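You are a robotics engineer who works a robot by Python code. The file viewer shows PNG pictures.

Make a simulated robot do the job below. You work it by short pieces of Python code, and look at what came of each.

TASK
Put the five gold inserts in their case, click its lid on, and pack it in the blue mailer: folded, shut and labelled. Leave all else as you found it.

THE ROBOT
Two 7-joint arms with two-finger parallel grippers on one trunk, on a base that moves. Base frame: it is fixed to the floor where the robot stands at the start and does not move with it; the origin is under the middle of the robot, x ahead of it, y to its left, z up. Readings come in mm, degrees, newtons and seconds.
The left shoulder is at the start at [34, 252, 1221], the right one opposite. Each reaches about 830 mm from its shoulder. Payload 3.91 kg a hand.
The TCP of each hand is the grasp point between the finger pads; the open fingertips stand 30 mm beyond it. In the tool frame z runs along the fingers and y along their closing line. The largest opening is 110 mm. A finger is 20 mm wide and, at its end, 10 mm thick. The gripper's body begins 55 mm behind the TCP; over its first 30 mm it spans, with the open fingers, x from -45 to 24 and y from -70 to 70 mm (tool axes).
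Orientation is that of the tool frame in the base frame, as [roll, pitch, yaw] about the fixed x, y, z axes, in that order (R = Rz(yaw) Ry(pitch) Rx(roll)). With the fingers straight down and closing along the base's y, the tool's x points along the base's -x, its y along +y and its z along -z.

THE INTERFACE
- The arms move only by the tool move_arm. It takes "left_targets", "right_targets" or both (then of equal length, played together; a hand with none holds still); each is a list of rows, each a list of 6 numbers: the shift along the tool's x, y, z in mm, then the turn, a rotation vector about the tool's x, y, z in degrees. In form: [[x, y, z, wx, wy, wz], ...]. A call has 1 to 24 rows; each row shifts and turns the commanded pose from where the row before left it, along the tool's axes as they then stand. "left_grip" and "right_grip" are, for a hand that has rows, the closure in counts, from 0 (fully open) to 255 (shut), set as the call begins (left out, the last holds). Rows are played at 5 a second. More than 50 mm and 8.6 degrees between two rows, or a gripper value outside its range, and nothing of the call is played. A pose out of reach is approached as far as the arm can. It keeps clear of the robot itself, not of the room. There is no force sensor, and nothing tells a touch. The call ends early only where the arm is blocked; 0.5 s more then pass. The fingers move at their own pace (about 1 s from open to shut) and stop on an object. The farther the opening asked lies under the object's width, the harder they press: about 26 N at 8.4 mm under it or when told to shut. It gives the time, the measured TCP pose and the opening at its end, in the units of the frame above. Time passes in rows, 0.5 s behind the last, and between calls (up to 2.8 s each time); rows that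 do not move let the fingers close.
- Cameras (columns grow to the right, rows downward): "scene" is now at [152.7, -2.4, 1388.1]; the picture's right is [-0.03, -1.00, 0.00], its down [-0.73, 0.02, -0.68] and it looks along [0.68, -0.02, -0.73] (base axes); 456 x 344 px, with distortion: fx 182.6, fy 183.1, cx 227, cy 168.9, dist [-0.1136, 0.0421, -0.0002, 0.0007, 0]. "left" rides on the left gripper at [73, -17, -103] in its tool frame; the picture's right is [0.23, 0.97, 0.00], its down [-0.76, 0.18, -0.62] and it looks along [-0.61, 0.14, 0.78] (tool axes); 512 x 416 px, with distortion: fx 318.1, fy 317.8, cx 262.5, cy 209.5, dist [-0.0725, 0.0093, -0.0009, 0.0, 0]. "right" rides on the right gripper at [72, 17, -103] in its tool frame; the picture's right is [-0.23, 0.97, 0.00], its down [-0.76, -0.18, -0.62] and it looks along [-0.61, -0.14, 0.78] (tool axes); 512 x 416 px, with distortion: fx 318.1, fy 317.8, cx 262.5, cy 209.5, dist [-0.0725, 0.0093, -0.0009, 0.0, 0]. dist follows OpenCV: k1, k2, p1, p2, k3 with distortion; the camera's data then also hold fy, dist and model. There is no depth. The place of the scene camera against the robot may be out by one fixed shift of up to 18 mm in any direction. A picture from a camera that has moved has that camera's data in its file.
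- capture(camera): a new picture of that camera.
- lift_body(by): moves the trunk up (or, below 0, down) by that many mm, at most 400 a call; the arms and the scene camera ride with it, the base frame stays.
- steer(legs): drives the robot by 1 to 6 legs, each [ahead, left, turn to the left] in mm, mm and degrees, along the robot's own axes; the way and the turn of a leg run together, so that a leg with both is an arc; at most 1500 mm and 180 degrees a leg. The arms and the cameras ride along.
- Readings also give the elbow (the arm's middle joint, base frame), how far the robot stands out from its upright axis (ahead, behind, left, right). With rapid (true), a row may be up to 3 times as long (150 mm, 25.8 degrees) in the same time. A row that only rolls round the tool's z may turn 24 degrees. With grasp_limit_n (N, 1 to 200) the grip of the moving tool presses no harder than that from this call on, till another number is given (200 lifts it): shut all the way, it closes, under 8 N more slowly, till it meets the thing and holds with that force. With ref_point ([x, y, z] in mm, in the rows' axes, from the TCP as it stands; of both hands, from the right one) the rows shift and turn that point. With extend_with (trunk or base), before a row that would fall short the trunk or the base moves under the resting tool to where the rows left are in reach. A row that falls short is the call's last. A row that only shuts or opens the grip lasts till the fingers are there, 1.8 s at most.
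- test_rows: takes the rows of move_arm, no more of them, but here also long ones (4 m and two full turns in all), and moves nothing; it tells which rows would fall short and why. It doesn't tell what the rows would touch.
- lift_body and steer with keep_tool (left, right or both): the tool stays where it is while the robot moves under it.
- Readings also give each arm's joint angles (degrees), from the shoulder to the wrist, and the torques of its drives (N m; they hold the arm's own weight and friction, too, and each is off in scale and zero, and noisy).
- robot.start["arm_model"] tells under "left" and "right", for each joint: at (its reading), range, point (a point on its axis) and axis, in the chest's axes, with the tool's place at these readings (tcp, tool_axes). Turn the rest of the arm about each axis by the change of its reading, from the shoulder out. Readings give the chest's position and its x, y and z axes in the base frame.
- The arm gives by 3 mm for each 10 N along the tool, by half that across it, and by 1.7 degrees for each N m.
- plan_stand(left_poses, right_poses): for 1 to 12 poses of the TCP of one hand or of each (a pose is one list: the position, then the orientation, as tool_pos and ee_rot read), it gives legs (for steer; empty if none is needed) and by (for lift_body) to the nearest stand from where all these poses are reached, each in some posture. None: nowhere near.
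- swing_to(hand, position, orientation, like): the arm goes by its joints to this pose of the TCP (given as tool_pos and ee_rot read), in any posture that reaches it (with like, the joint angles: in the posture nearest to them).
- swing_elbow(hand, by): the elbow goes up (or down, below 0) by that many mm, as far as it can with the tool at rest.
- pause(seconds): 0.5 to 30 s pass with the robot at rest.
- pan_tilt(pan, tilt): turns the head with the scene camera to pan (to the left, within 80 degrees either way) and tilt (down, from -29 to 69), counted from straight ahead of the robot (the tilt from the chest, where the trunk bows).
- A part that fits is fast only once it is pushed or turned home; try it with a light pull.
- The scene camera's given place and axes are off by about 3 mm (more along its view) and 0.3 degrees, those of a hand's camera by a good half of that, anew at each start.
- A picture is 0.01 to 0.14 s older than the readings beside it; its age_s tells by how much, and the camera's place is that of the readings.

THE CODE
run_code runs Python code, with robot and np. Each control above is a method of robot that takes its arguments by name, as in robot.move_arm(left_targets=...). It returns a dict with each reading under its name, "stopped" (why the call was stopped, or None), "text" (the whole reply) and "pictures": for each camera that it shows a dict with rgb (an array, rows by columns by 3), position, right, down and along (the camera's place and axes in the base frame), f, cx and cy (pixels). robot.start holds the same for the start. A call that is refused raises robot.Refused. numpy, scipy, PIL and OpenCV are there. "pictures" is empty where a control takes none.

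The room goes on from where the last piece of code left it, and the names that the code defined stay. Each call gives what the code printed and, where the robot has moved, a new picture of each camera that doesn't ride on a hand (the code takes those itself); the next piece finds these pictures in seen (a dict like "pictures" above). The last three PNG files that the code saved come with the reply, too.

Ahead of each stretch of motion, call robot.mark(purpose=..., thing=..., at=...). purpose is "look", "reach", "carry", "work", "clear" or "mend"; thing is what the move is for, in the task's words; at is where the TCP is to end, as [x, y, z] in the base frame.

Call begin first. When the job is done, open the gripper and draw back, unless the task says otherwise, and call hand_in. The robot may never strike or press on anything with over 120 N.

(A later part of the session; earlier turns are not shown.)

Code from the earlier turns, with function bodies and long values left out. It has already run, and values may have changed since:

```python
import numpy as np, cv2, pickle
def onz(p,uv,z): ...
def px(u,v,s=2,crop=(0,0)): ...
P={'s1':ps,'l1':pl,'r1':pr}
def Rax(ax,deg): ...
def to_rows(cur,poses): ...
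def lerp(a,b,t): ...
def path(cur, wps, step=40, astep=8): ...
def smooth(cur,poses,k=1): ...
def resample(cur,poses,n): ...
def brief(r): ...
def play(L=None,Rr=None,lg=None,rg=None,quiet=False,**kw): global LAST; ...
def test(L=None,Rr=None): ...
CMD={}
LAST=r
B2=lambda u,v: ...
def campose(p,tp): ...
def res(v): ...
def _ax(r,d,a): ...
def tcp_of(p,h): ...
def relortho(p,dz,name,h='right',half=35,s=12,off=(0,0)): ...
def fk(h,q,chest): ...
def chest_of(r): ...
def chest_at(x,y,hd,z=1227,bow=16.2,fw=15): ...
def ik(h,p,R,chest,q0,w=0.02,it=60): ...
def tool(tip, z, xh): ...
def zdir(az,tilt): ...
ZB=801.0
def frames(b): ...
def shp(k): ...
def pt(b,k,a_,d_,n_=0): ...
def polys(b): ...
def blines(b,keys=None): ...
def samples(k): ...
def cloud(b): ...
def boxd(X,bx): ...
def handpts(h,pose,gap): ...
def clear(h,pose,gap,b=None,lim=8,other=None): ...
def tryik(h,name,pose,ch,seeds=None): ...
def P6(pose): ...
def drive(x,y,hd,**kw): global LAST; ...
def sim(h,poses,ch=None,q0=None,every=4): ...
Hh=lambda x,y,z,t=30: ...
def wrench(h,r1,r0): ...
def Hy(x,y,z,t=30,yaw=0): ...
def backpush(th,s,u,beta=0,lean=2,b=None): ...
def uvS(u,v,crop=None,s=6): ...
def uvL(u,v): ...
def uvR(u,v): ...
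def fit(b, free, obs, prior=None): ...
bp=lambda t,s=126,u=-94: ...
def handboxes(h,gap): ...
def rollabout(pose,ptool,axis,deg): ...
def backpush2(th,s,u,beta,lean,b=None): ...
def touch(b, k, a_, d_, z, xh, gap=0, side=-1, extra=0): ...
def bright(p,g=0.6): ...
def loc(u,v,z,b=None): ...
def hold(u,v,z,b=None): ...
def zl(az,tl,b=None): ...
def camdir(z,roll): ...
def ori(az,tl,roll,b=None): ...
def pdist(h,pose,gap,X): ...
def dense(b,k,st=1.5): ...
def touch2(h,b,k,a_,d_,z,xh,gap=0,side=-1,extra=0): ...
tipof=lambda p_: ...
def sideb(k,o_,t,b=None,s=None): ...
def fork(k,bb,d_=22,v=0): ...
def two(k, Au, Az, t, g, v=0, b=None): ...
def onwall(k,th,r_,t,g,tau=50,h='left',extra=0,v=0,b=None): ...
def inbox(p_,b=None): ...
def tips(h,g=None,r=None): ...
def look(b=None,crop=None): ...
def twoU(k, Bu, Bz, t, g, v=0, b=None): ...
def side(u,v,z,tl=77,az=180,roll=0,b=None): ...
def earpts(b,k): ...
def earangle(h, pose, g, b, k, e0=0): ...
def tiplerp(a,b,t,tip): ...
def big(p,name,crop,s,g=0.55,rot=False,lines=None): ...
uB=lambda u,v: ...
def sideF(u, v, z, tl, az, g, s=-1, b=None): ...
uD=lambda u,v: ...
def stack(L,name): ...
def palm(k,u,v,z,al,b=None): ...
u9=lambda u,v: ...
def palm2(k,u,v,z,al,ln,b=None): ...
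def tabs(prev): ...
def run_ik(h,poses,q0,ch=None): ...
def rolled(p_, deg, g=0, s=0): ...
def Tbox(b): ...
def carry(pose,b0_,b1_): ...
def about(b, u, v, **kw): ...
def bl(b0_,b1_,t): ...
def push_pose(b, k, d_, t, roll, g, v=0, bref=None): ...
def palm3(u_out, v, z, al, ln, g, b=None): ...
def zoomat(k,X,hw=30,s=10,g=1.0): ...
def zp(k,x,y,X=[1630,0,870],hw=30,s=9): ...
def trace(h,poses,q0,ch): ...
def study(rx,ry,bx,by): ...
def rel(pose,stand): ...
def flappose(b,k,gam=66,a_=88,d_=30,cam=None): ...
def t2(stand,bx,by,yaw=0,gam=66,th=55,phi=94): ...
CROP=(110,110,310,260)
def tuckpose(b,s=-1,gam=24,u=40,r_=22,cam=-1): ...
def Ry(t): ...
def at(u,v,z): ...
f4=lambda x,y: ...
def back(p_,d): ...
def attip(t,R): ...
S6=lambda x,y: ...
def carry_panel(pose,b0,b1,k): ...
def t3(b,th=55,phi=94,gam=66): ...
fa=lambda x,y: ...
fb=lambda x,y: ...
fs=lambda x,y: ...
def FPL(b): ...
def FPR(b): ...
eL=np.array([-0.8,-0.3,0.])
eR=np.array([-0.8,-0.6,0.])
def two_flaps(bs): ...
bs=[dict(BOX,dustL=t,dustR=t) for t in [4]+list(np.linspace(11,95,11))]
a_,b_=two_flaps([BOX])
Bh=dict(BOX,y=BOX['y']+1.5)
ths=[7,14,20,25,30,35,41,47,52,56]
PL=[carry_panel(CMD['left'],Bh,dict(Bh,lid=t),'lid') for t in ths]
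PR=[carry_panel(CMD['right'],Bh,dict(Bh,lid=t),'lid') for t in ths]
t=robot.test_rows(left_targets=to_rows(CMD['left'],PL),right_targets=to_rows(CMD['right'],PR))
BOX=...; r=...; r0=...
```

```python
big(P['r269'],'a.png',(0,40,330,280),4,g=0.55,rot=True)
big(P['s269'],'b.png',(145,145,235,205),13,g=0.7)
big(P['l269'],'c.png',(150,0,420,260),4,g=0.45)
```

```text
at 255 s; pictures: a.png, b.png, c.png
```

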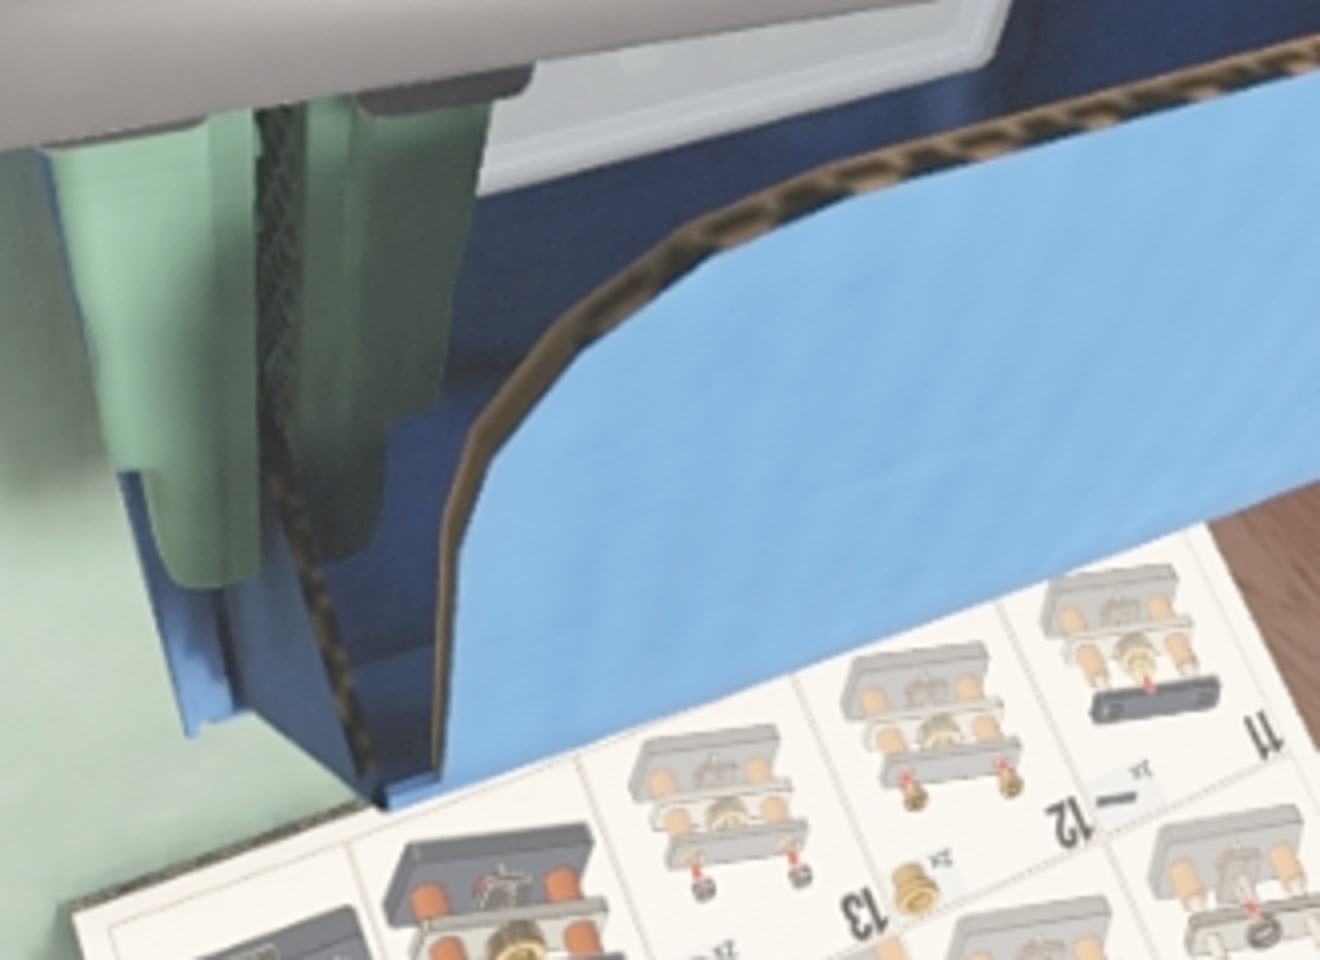

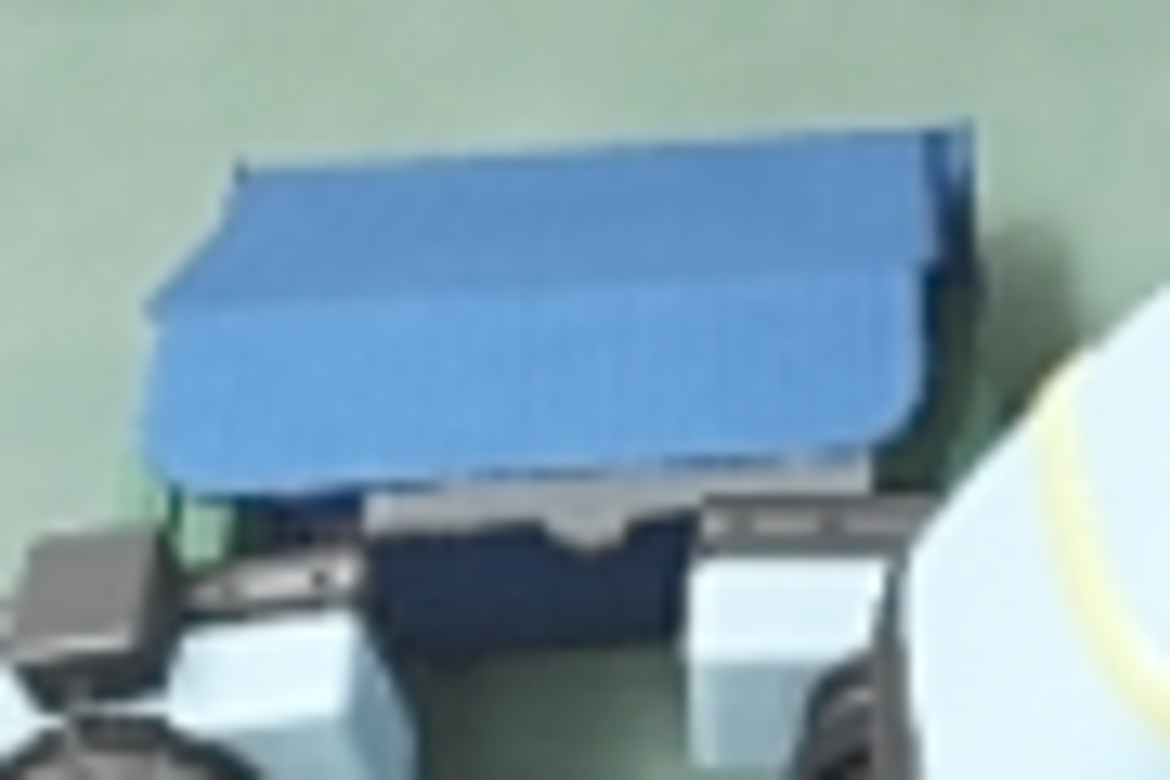

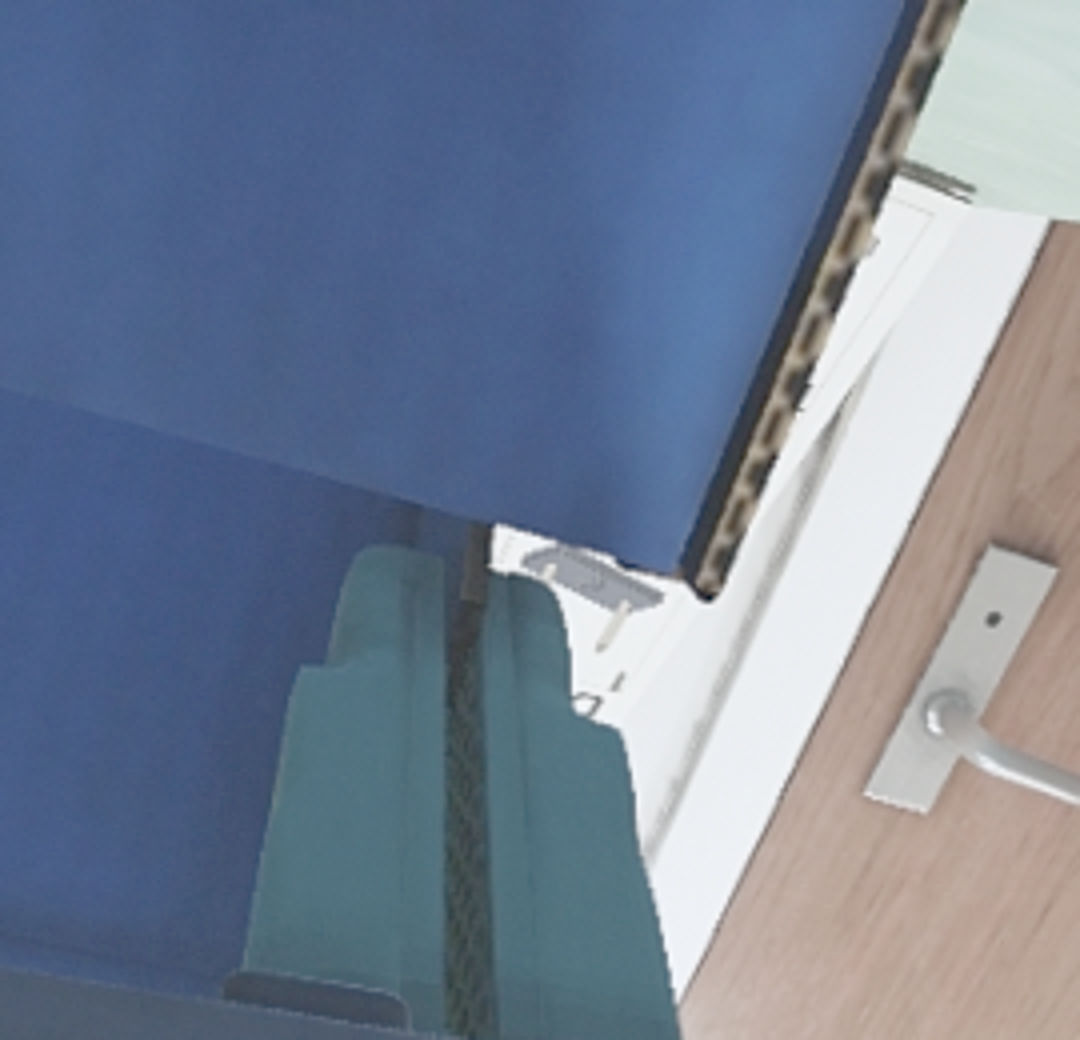

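```python
fa=lambda x,y:px(1320-x,960-y,4,(0,40)); fs=lambda x,y:px(x,y,13,(145,145))
obs=[('r269','tuck',93,0,fa(438,780)),('r269','lid',97.5,130,fa(385,800)),('r269','oR',68,63.5,fa(192,732)),('r269','tuck',76,57.5,fa(845,178)),('l269','oL',-68,63.5,px(705,588,4,(150,0))),
('s269','lid',-97.5,130,fs(148,308)),('s269','lid',97.5,130,fs(940,258)),('s269','front',-12,62,fs(540,525)),('s269','front',12,62,fs(628,520)),('s269','oR',68,63.5,fs(965,122)),('s269','oL',68,63.5,fs(242,162)),('s269','tuck',0,57.5,fs(530,478))]
bf=fit(dict(BOX,tuck=30),['x','y','yaw','lid','tuck'],obs)
def fork(Pv,Pz,psi,g,u,b=None,lean=0):
    # P = tip edge of the front finger's pad, in box axes; hand leans psi toward the robot, camera to the left
    b=b or BOX; Rb=Rax([0,0,1],b['yaw']); s,c=np.sin(np.radians(psi)),np.cos(np.radians(psi))
    tip=loc(u,Pv+g/2*c,Pz+g/2*s,b); z=np.array([0,s,-c]); x=np.array([-1.,0,0])
    l=np.radians(lean); z,x=z*np.cos(l)+x*np.sin(l),x*np.cos(l)-z*np.sin(l)
    return tool(tip,Rb@z,Rb@x)
def tuckP(th,ta,r_,off=1.1):
    a=np.radians(th+ta); C=np.array([67-130*np.sin(np.radians(th)),63+130*np.cos(np.radians(th))])
    return C+r_*np.array([-np.sin(a),np.cos(a)])+off*np.array([np.cos(a),np.sin(a)])
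def stop(ut,v,z,lean=45,yaw=12,b=None):
    b=b or BOX; Rb=Rax([0,0,1],b['yaw']-yaw); s,c=np.sin(np.radians(lean)),np.cos(np.radians(lean))
    return tool(loc(ut,v,z,b),Rb@[s,0,-c],Rb@[-c,0,-s])
bb=dict(bf,dustL=89,dustR=89)
for ut,lean in((-55,45),(-40,35),(-25,30)):
    S_=stop(ut,92,38,lean,10,bb); q,e,ea,el=ik('left',*S_,chest_of(LAST),[104,31,-100,58,118,-69,-74]); print(ut,lean,q.round(),round(e,1),el.round(),clear('left',S_,20,bb,20,other=('right',fork(*tuckP(57,105,42),20,55,-15,bb),55)))
for u in(-30,-15,0):
    F=fork(*tuckP(57,105,42),20,55,u,bb); q,e,ea,el=ik('right',*F,chest_of(LAST),[86,-7,-94,52,-105,77,-24]); print(u,q.round(),round(e,1),el.round())
for k_,v_ in handboxes('left',20).items(): print(k_,v_)
```

```text
{'x': '889.7±1.3', 'y': '-27.5±2.3', 'yaw': '-4.2±0.4', 'lid': '57.0±0.3', 'tuck': '29.1±0.7'} res [0.3 0.4 0.1 0.3 0.2 0.1 0.7 1.  0.9 0.2 1.2 1.9]
-55 45 [  86.    3.  -72.    4.  116.  -83. -112.] 37.1 [ 716. -228. 1114.] ['back:fing- 2', 'lid:fing- 2', 'dustL:root- 7', 'earBL:root- 6', 'oL:root- 5', 'sL:root- 7', 'iL:root- 7']
-40 35 [  88.   -1.  -74.    4.  107.  -79. -107.] 25.8 [ 737. -226. 1124.] ['back:fing- 1', 'lid:fing- 1', 'dustL:body 17']
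-25 30 [  89.   -3.  -75.    4.  103.  -78. -104.] 21.5 [ 752. -227. 1128.] ['back:fing- 1', 'lid:fing- 1', 'dustL:body 12', 'OTHER:body 40']
-30 [ 101.   -7. -102.   70. -112.   75.   -3.] 0.0 [1138. -223. 1181.]
-15 [ 101.   -4. -103.   74. -112.   75.   -2.] 0.0 [1154. -220. 1183.]
0 [ 101.   -2. -103.   77. -112.   75.   -1.] 0.0 [1169. -218. 1185.]
tip+ ((-10, 10), (10.0, 20.0), (13, 30))
fing+ ((-10, 10), (10.0, 25.0), (-20, 13))
root+ ((-12, 12), (10.0, 29.0), (-55, -20))
tip- ((-10, 10), (-20.0, -10.0), (13, 30))
fing- ((-10, 10), (-25.0, -10.0), (-20, 13))
root- ((-12, 12), (-29.0, -10.0), (-55, -20))
body ((-24, 24), (-72, 72), (-112, -55))
motor ((-45, -24), (-25, 25), (-100, -55))
wrist ((-45, 45), (-45, 45), (-240, -112))
cam ((55, 98), (-39, 5), (-135, -88))
arm ((24, 75), (-35, -5), (-165, -115))
at 255 s; pictures: none, as the robot has not moved
```

```python
for dx,dy in((-20,-50),(-35,-45),(0,-55),(-45,-35)):
    PL=[(CMD['left'][0]+np.array([dx,dy,0])*t,CMD['left'][1]) for t in(.25,.65,1)]; PR=[(CMD['right'][0]+np.array([dx,dy,0])*t,CMD['right'][1]) for t in(.25,.65,1)]
    print(dx,dy,end=' '); test(L=PL,Rr=PR)
    b2=dict(bb,x=bb['x']+dx,y=bb['y']+dy)
    for ut,lean,yw in((-55,45,10),(-40,35,10),(-40,35,4)):
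        S_=stop(ut,92,40,lean,yw,b2); q,e,ea,el=ik('left',*S_,chest_of(LAST),[104,31,-100,58,118,-69,-74]); print('   ',ut,lean,yw,q.round(),round(e,1))
    F=fork(*tuckP(57,105,42),20,55,-15,b2); q,e,ea,el=ik('right',*F,chest_of(LAST),[86,-7,-94,52,-105,77,-24]); print('    R',q.round(),round(e,1))
```

```text
-20 -50 every row is in reach
    -55 45 10 [  81.   10.  -56.   17.  100.  -86. -107.] 0.0
    -40 35 10 [ 81.  16. -66.  38.  98. -79. -92.] 0.0
    -40 35 4 [ 79.  20. -67.  46.  98. -74. -83.] 0.0
    R [ 102.   -6. -104.   81. -113.   77.    7.] 0.0
-35 -45 every row is in reach
    -55 45 10 [  83.    9.  -54.   11.   98.  -87. -112.] 2.4
    -40 35 10 [ 81.  16. -66.  34.  98. -80. -95.] 0.0
    -40 35 4 [ 79.  20. -66.  43.  98. -75. -85.] 0.0
    R [ 101.   -9. -104.   77. -112.   77.    5.] 0.0
0 -55 every row is in reach
    -55 45 10 [  79.   12.  -58.   27.  101.  -83. -101.] 0.0
    -40 35 10 [ 80.  16. -67.  41.  98. -77. -88.] 0.0
    -40 35 4 [ 79.  19. -68.  48.  97. -73. -80.] 0.0
    R [ 103.   -3. -105.   87. -113.   77.    9.] 0.0
-45 -35 every row is in reach
    -55 45 10 [  85.    7.  -59.    4.  103.  -87. -115.] 12.4
    -40 35 10 [  83.   11.  -63.   23.   97.  -82. -101.] 0.0
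    -40 35 4 [ 80.  18. -65.  36.  98. -77. -90.] 0.0
    R [ 101.  -11. -103.   72. -112.   77.    3.] 0.0
at 255 s; pictures: scene
```

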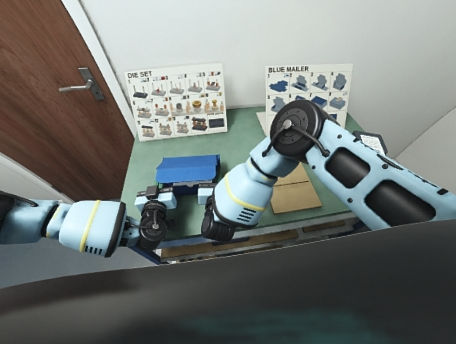

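```python
B2=dict(bb,y=bb['y']-55+1)
sl=np.array([0,-55.,0]); L1=(CMD['left'][0]+sl,CMD['left'][1]); R1=(CMD['right'][0]+sl,CMD['right'][1])
UF=-22; F0=fork(*tuckP(57,29,39,9),20,55,UF,B2)
def Rm(t): return lerp(R1,F0,t)[1]
wp=[back(R1,45)+(23,),attip(loc(82,-128,128,B2),Rm(.3)),attip(loc(40,-118,180,B2),Rm(.62)),attip(loc(-12,-68,178,B2),Rm(.92)),F0+(15,)]
PR=smooth(R1,path(R1,wp,45,8.5),1)
for i,p_ in enumerate(PR): print(i,inbox(tipof(p_),B2).round(),clear('right',p_,55,B2,16,other=('left',L1,2)))
test(L=[L1]*(len(PR)+1),Rr=[R1]+PR)
S0=stop(-40,94,40,35,7,B2)
def Lm(t): return lerp(L1,S0,t)[1]
wp=[back(L1,30)+(16,),attip(loc(-140,-55,108,B2),Lm(.2)),attip(loc(-150,20,110,B2),Lm(.55)),attip(loc(-125,100,110,B2),Lm(.85)),attip(loc(-65,104,72,B2),Lm(1)),S0+(20,)]
PL=smooth(L1,path(L1,wp,45,8.5),1)
for i,p_ in enumerate(PL): print(i,inbox(tipof(p_),B2).round(),clear('left',p_,20,B2,16,other=('right',F0,55)))
test(L=[L1]+PL,Rr=[R1]+resample(R1,PR,3)+[F0]*(len(PL)-3));
```

```text
0 [ 93. -45.  90.] ['OTHER:body 32']
1 [ 92. -65.  95.] ['OTHER:body 33']
2 [ 90. -82. 102.] ['OTHER:body 38']
3 [ 87. -97. 111.] []
4 [  84. -112.  120.] []
5 [  80. -124.  128.] []
6 [  73. -126.  138.] []
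7 [  64. -124.  149.] []
8 [  56. -122.  159.] []
9 [  48. -120.  170.] []
10 [  38. -115.  177.] []
11 [  26. -106.  179.] ['OTHER:tip- 38']
12 [ 13. -93. 179.] ['OTHER:tip- 34']
13 [  1. -80. 178.] ['OTHER:tip- 33']
14 [-10. -70. 175.] ['OTHER:tip- 31']
15 [-17. -61. 166.] ['tuck:tip- 15', 'OTHER:tip- 25']
16 [-22. -54. 155.] ['tuck:tip- 5', 'OTHER:tip- 21']
every row is in reach
0 [-95. -46.  90.] ['dustL:tip+ 6', 'oL:tip+ 16', 'sL:tip+ 16', 'OTHER:body 32']
1 [-98. -57.  93.] ['dustL:tip+ 14']
2 [-109.  -59.   98.] ['dustL:tip- 15']
3 [-125.  -57.  103.] []
4 [-136.  -51.  107.] []
5 [-141.  -39.  108.] []
6 [-143.  -24.  109.] []
7 [-145.   -9.  109.] []
8 [-147.    6.  110.] []
9 [-148.   22.  110.] []
10 [-143.   40.  110.] []
11 [-136.   60.  110.] []
12 [-130.   80.  110.] []
13 [-119.   96.  105.] []
14 [-95. 102.  91.] []
15 [-70. 103.  74.] []
16 [-57. 101.  61.] ['back:fing- 13', 'lid:fing- 13']
17 [-48.  97.  51.] ['back:fing- 7', 'lid:fing- 7']
18 [-40.  94.  40.] ['back:fing- 2', 'lid:fing- 3', 'dustL:body 16']
every row is in reach
at 255 s; pictures: scene
```

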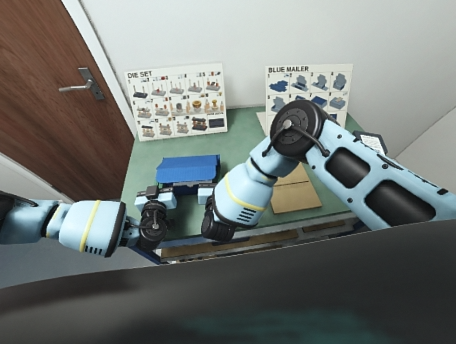

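```python
cl,cr=CMD['left'],CMD['right']
robot.mark(purpose='carry',thing='blue mailer (draw it back within reach after it slid away)',at=[float(x) for x in R1[0]])
play(L=[(cl[0]+sl*t,cl[1]) for t in(.2,.55,.85,1)],Rr=[(cr[0]+sl*t,cr[1]) for t in(.2,.55,.85,1)],quiet=True)
robot.mark(purpose='reach',thing="mailer's tuck flap",at=[float(x) for x in F0[0]])
r=play(Rr=PR,rg=55); BOX=B2
CROP=(120,130,280,250)
k=look(BOX,CROP)
```

```text
t=260.0 stop=None
 l [ 789.  -135.   892.7] [-155.6   80.   -66.8] gap 2.2  err [-2.2  0.7 -0.7] 0.4deg q=[  80   38 -122  118  -35  -93  122] tq=[13.3  0.   4.7  2.9 -0.8 -0.2 -0.1]
 r [ 864.2 -144.7  982.2] [160.1   0.  176.1] gap 54.9  err [ 1.2 -0.3 -1.9] 0.3deg q=[ 128  -11 -122   92  -89   59   16] tq=[15.2  3.5  6.8 -4.2 -0.2  0.2  0. ]
pics 272
at 260 s; pictures: scene, a.png, b.png, c.png
```

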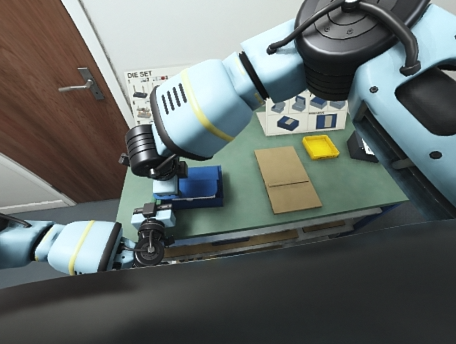

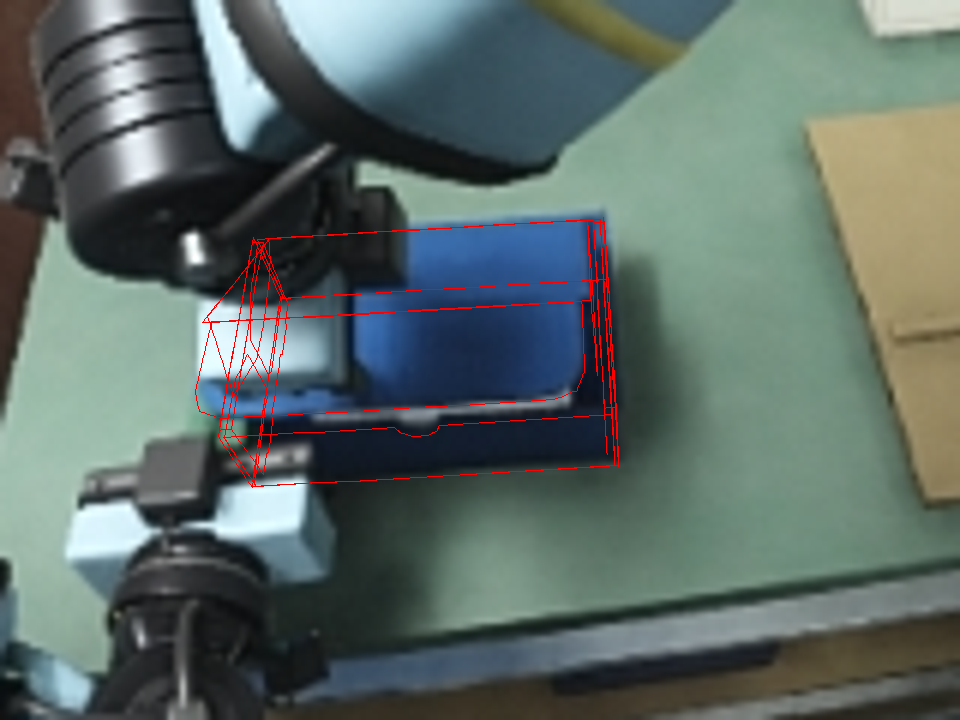

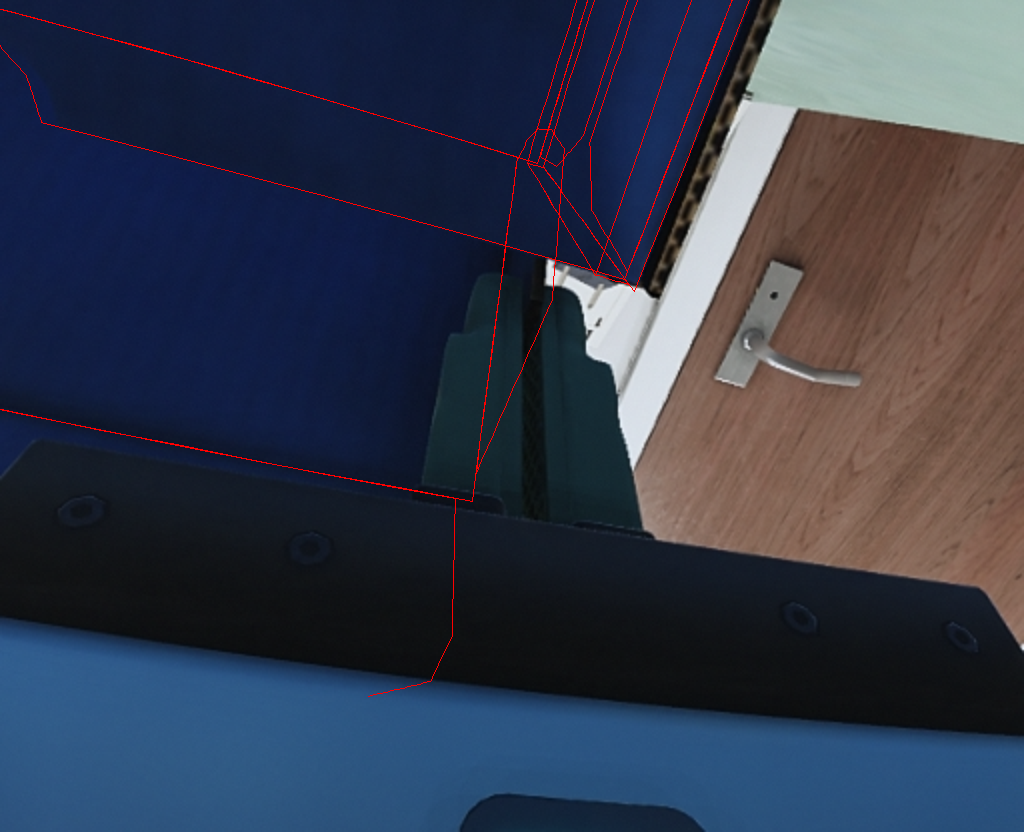

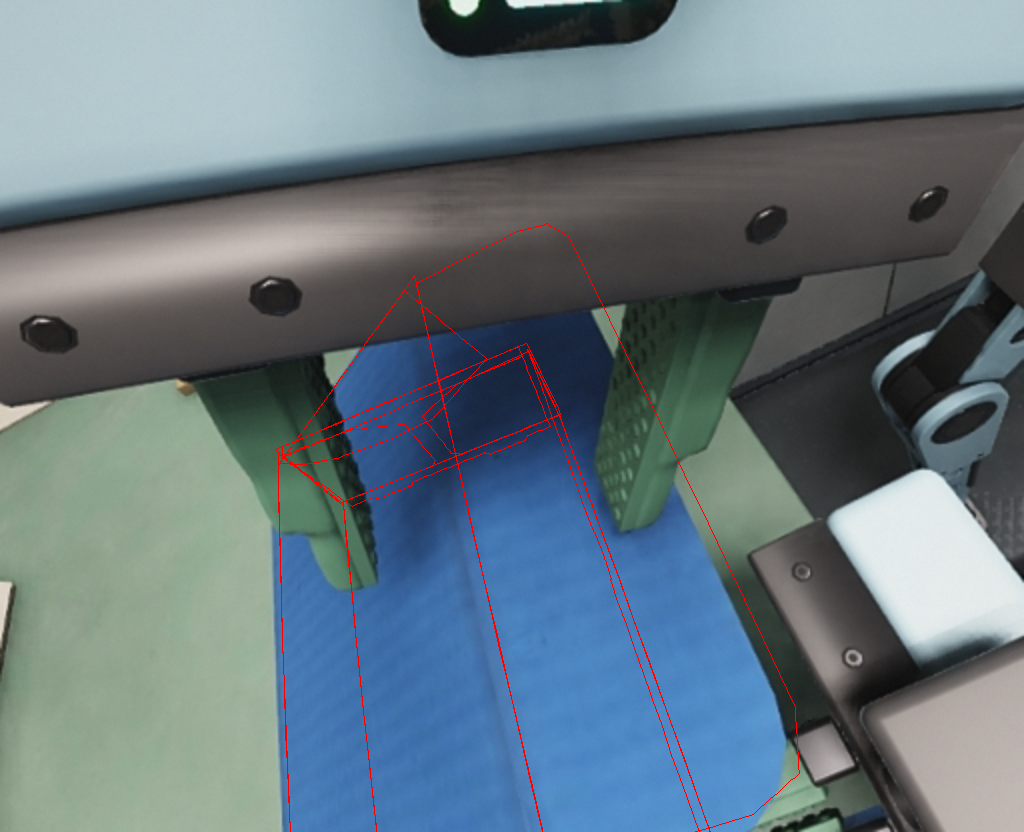

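```python
BOX=dict(BOX,y=BOX['y']+2.5,x=BOX['x']-0.5); B2=BOX; L1=CMD['left']
S0=stop(-40,93.5,40,35,7,B2)
wp=[back(L1,32)+(16,),attip(loc(-140,-58,108,B2),Lm(.2)),attip(loc(-150,20,110,B2),Lm(.55)),attip(loc(-125,100,110,B2),Lm(.85)),attip(loc(-65,104,72,B2),Lm(1)),S0+(20,)]
PL=smooth(L1,path(L1,wp,45,8.5),1)
t=robot.test_rows(left_targets=to_rows(CMD['left'],PL)); print(t['text'])
if 'every row' in t['text']:
    robot.mark(purpose='reach',thing="mailer's back wall (to steady the mailer)",at=[float(x) for x in S0[0]])
    r=play(L=PL,lg=20)
    k=look(BOX,CROP)
```

```text
every row is in reach
t=264.3 stop=None
 l [836.9  21.2 866.4] [179.9  35.1 168.6] gap 20.2  err [-2.5  0.7  0.8] 0.2deg q=[  95   17 -113   42  -38   62   86] tq=[21.8 -1.   3.8 -0.9  0.5  0.  -0.2]
 r [ 864.2 -146.1  982.9] [160.   -0.1 175.7] gap 54.9  err [ 1.2 -1.7 -1.2] 0.1deg q=[ 128  -11 -122   92  -89   59   16] tq=[15.   4.   6.5 -3.8 -0.2  0.1 -0. ]
pics 275
at 264 s; pictures: scene, a.png, b.png, c.png
```

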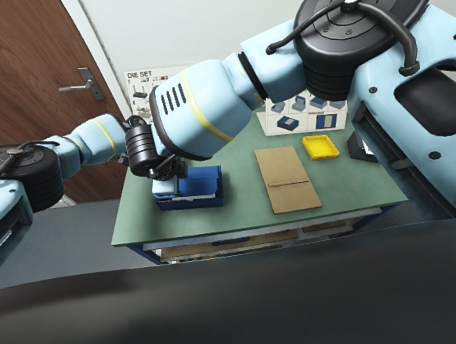

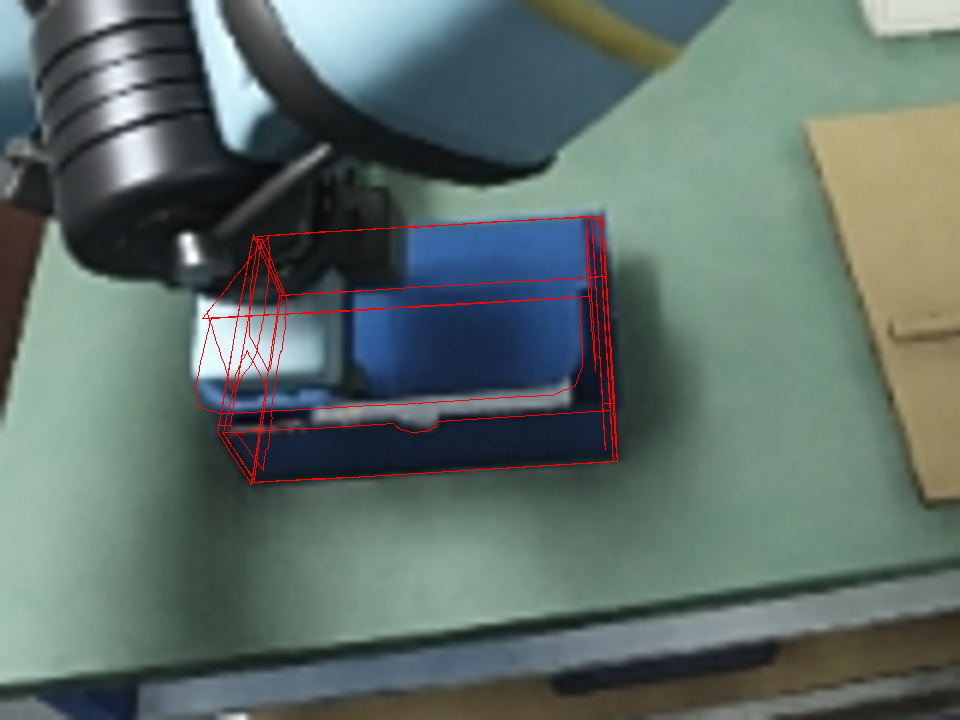

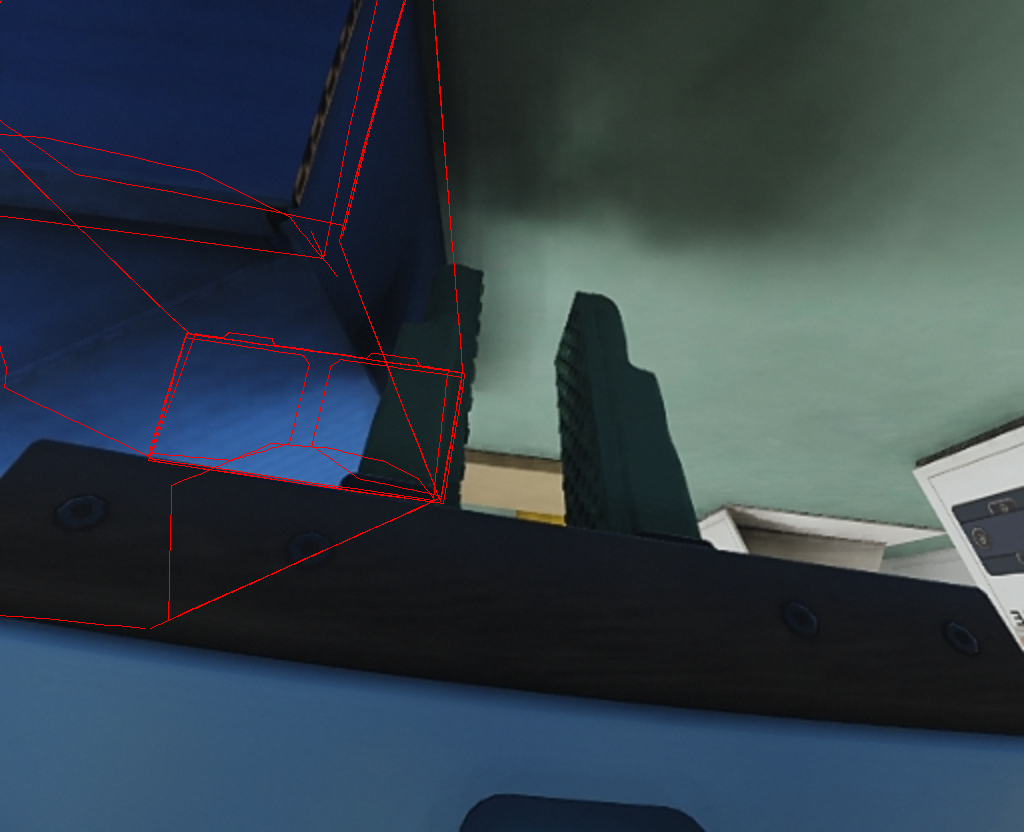

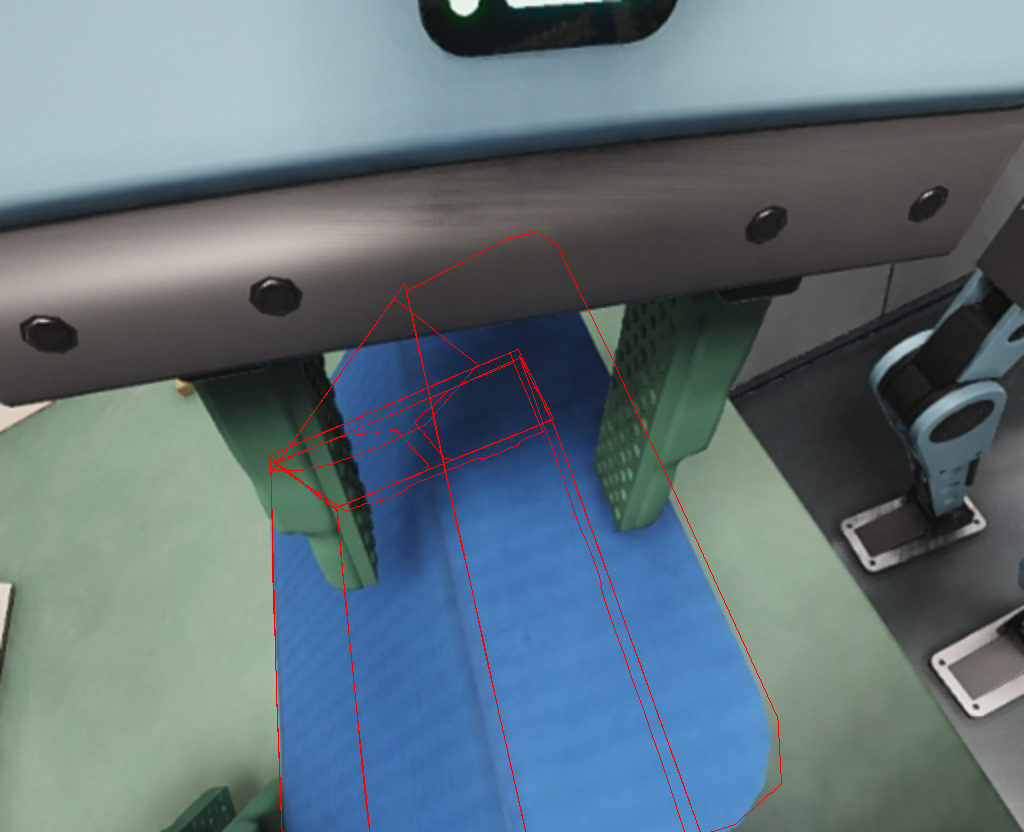

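```python
pl,pr,ps=P['l275'],P['r275'],P['s275']
print('L corner',inbox(onz(pl,uvL(296,207),ZB+64.5)))
print('L hinge',inbox(onz(pl,uvL(375,388),ZB+63)),inbox(onz(pl,uvL(330,290),ZB+63)))
print('L foot',inbox(onz(pl,uvL(420,60),ZB)),inbox(onz(pl,uvL(445,258),ZB)))
print('R hinge',inbox(onz(pr,uvR(273,535),ZB+63)),inbox(onz(pr,uvR(282,770),ZB+63)))
for th in(53,55,57):
    z=ZB+63+130*np.cos(np.radians(th)); print(th,67-130*np.sin(np.radians(th)),'R crease',inbox(onz(pr,uvR(442,520),z)),inbox(onz(pr,uvR(505,828),z)),'tip',inbox(onz(pr,uvR(584,315),z+2)),inbox(onz(pr,uvR(765,705),z+2)))
print(tips('left'),tips('right'))
big(pl,'a.png',(60,0,330,260),4,g=0.45); big(ps,'b.png',(145,155,235,215),13,g=0.7)
```

```text
L corner [-114.2   64.1   64.5]
L hinge [-45.2  62.   63. ] [-90.5  62.4  63. ]
L foot [-75.1  63.2  -0. ] [ 3.8 64.2 -0. ]
R hinge [62.2 66.6 63. ] [-37.8  65.9  63. ]
53 -36.82261630614806 R crease [ -8.9 -40.4 141.2] [-82.1 -40.2 141.2] tip [ 37.5 -97.2 143.2] [-75.7 -97.8 143.2]
55 -39.48976575756893 R crease [ -6.7 -39.2 137.6] [-81.8 -39.  137.6] tip [ 40.9 -97.4 139.6] [-75.2 -98.  139.6]
57 -42.02717383290512 R crease [ -4.5 -38.  133.8] [-81.5 -37.7 133.8] tip [ 44.4 -97.7 135.8] [-74.8 -98.3 135.8]
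[array([-43.7,  84. ,  40.8]), array([-41.2, 104. ,  40.9])] [array([-20.1, -84.3, 144.3]), array([-20. , -32.7, 163.1])]
at 264 s; pictures: a.png, b.png
```

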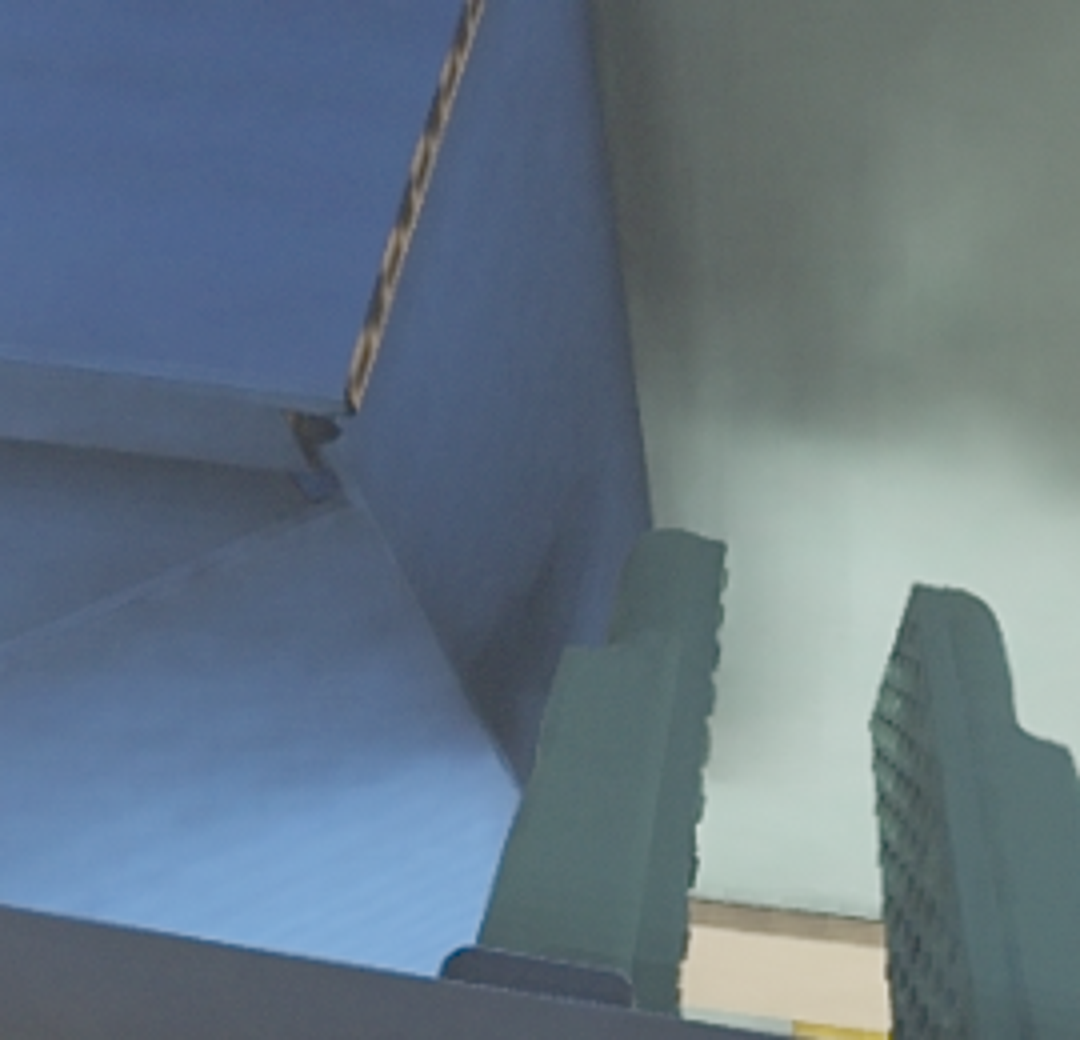

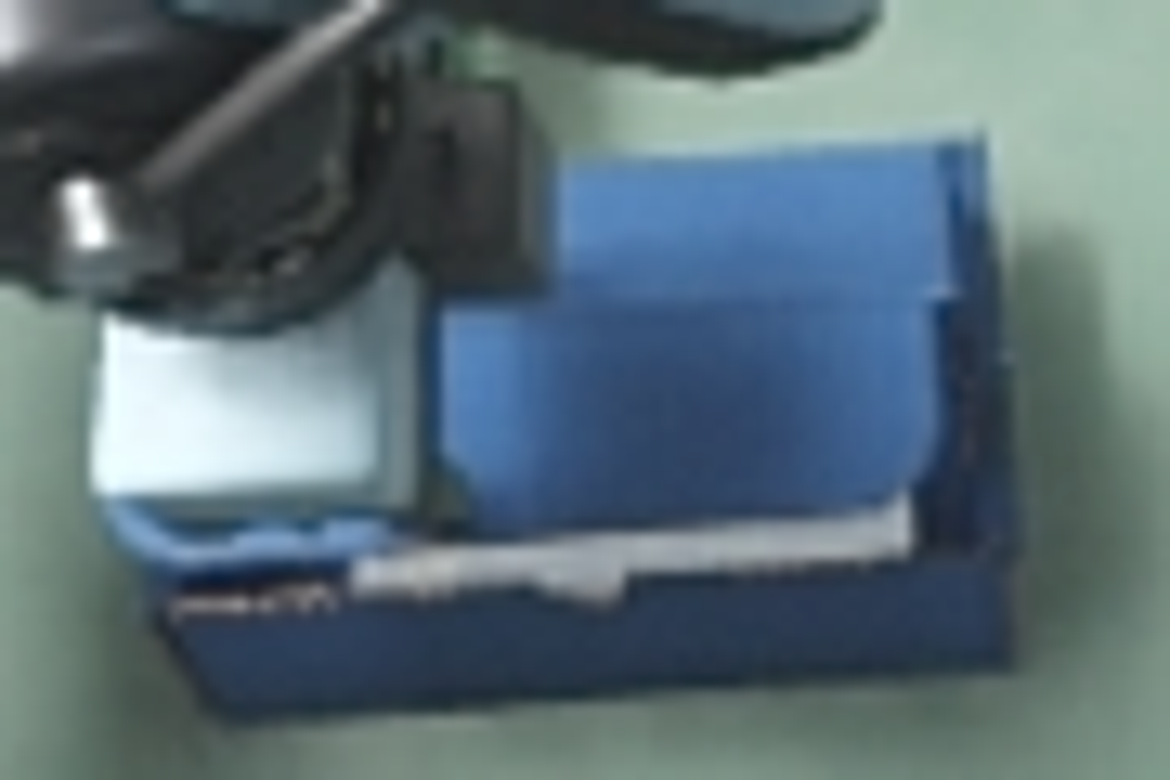

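```python
BOX=dict(BOX,y=BOX['y']-0.8,lid=55,tuck=31)
def forkpose(th,ta,psi,rmax=43,g=55,b=None):
    al=np.radians(th+ta); off=1.1+max(0,8*np.cos(al-np.radians(psi)))
    T,TA=np.radians(th),np.radians(ta)
    r2=(g*np.cos(T-np.radians(psi))+off*np.cos(TA)-1.1)/np.sin(TA)
    r_=min(rmax,r2); return fork(*tuckP(th,ta,r_,off),psi,g,UF,b),r_,r2
seq=[(55.3,38),(55.6,48),(56,58),(56.3,68),(56.6,78),(57,87),(57,95),(57,102),(57,107)]
PR=[]
for th,ta in seq:
    F,r_,r2=forkpose(th,ta,20); PR.append((F[0]+[0,1,0.5],F[1])); print(th,ta,round(r_,1),round(r2,1),tuckP(th,ta,58).round(1),clear('right',F,55,dict(BOX,lid=th,tuck=ta),8,other=('left',CMD['left'],20)))
dv=loc(0,-5.5,0)-loc(0,0,0); c=CMD['left']
PL=[(c[0]+dv*min(1,(i+1)/3),c[1]) for i in range(len(PR))]
t=robot.test_rows(left_targets=to_rows(CMD['left'],PL),right_targets=to_rows(CMD['right'],PR)); print(t['text'])
if 'every row' in t['text']:
    robot.mark(purpose='work',thing="mailer's tuck flap (fold it in)",at=[float(x) for x in PR[-1][0]])
    r0=LAST; r=play(L=PL,Rr=PR); BOX=dict(BOX,lid=57,tuck=107)
    print(wrench('left',r,r0),wrench('right',r,r0),tips('right'))
    k=look(BOX,CROP)
```

```text
55.3 38 43 75.5 [-97.8 134.8] ['tuck:tip- 1']
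55.6 48 43 60.5 [-96.9 123.9] ['tuck:tip- 1']
56 58 43 51.9 [-94.2 113.1] ['tuck:tip- 1']
56.3 68 43 47.1 [-89.7 103.4] ['lid:tip+ 5', 'tuck:tip- 2']
56.6 78 43 44.3 [-83.6  94.6] ['lid:tip+ 3', 'tuck:tip- 2']
57 87 42.9 42.9 [-77.   87.5] ['lid:tip+ 1', 'tuck:tip- 2']
57 95 42.9 42.9 [-70.2  83.1] ['lid:tip+ 1', 'tuck:tip- 2']
57 102 43 43.5 [-63.8  80. ] ['lid:tip+ 2', 'tuck:tip- 2']
57 107 43 44.4 [-59.1  78.4] ['lid:tip+ 3', 'tuck:tip- 2']
every row is in reach
t=266.3 stop=None
 l [838.1  15.7 866.5] [179.8  35.1 168.7] gap 19.5  err [-0.8  0.6  0.9] 0.2deg q=[  96   18 -113   45  -39   60   87] tq=[20.3 -1.2  4.  -0.7  0.3  0.7 -0.1]
 r [ 864.3 -117.4  930.3] [160.5   0.1 176.1] gap 55.3  err [-0.1 -1.  -1.6] 0.6deg q=[ 116  -10 -121   84  -97   62   12] tq=[16.4  4.1  5.8 -4.4 -1.   0.1  0. ]
[ 1.   2.6 -0. ] [ 0.2 -3.3 -0.2] [array([-21.9, -55.4,  91.8]), array([-22.3,  -3.2, 110.3])]
pics 278
at 266 s; pictures: scene, a.png, b.png, c.png
```

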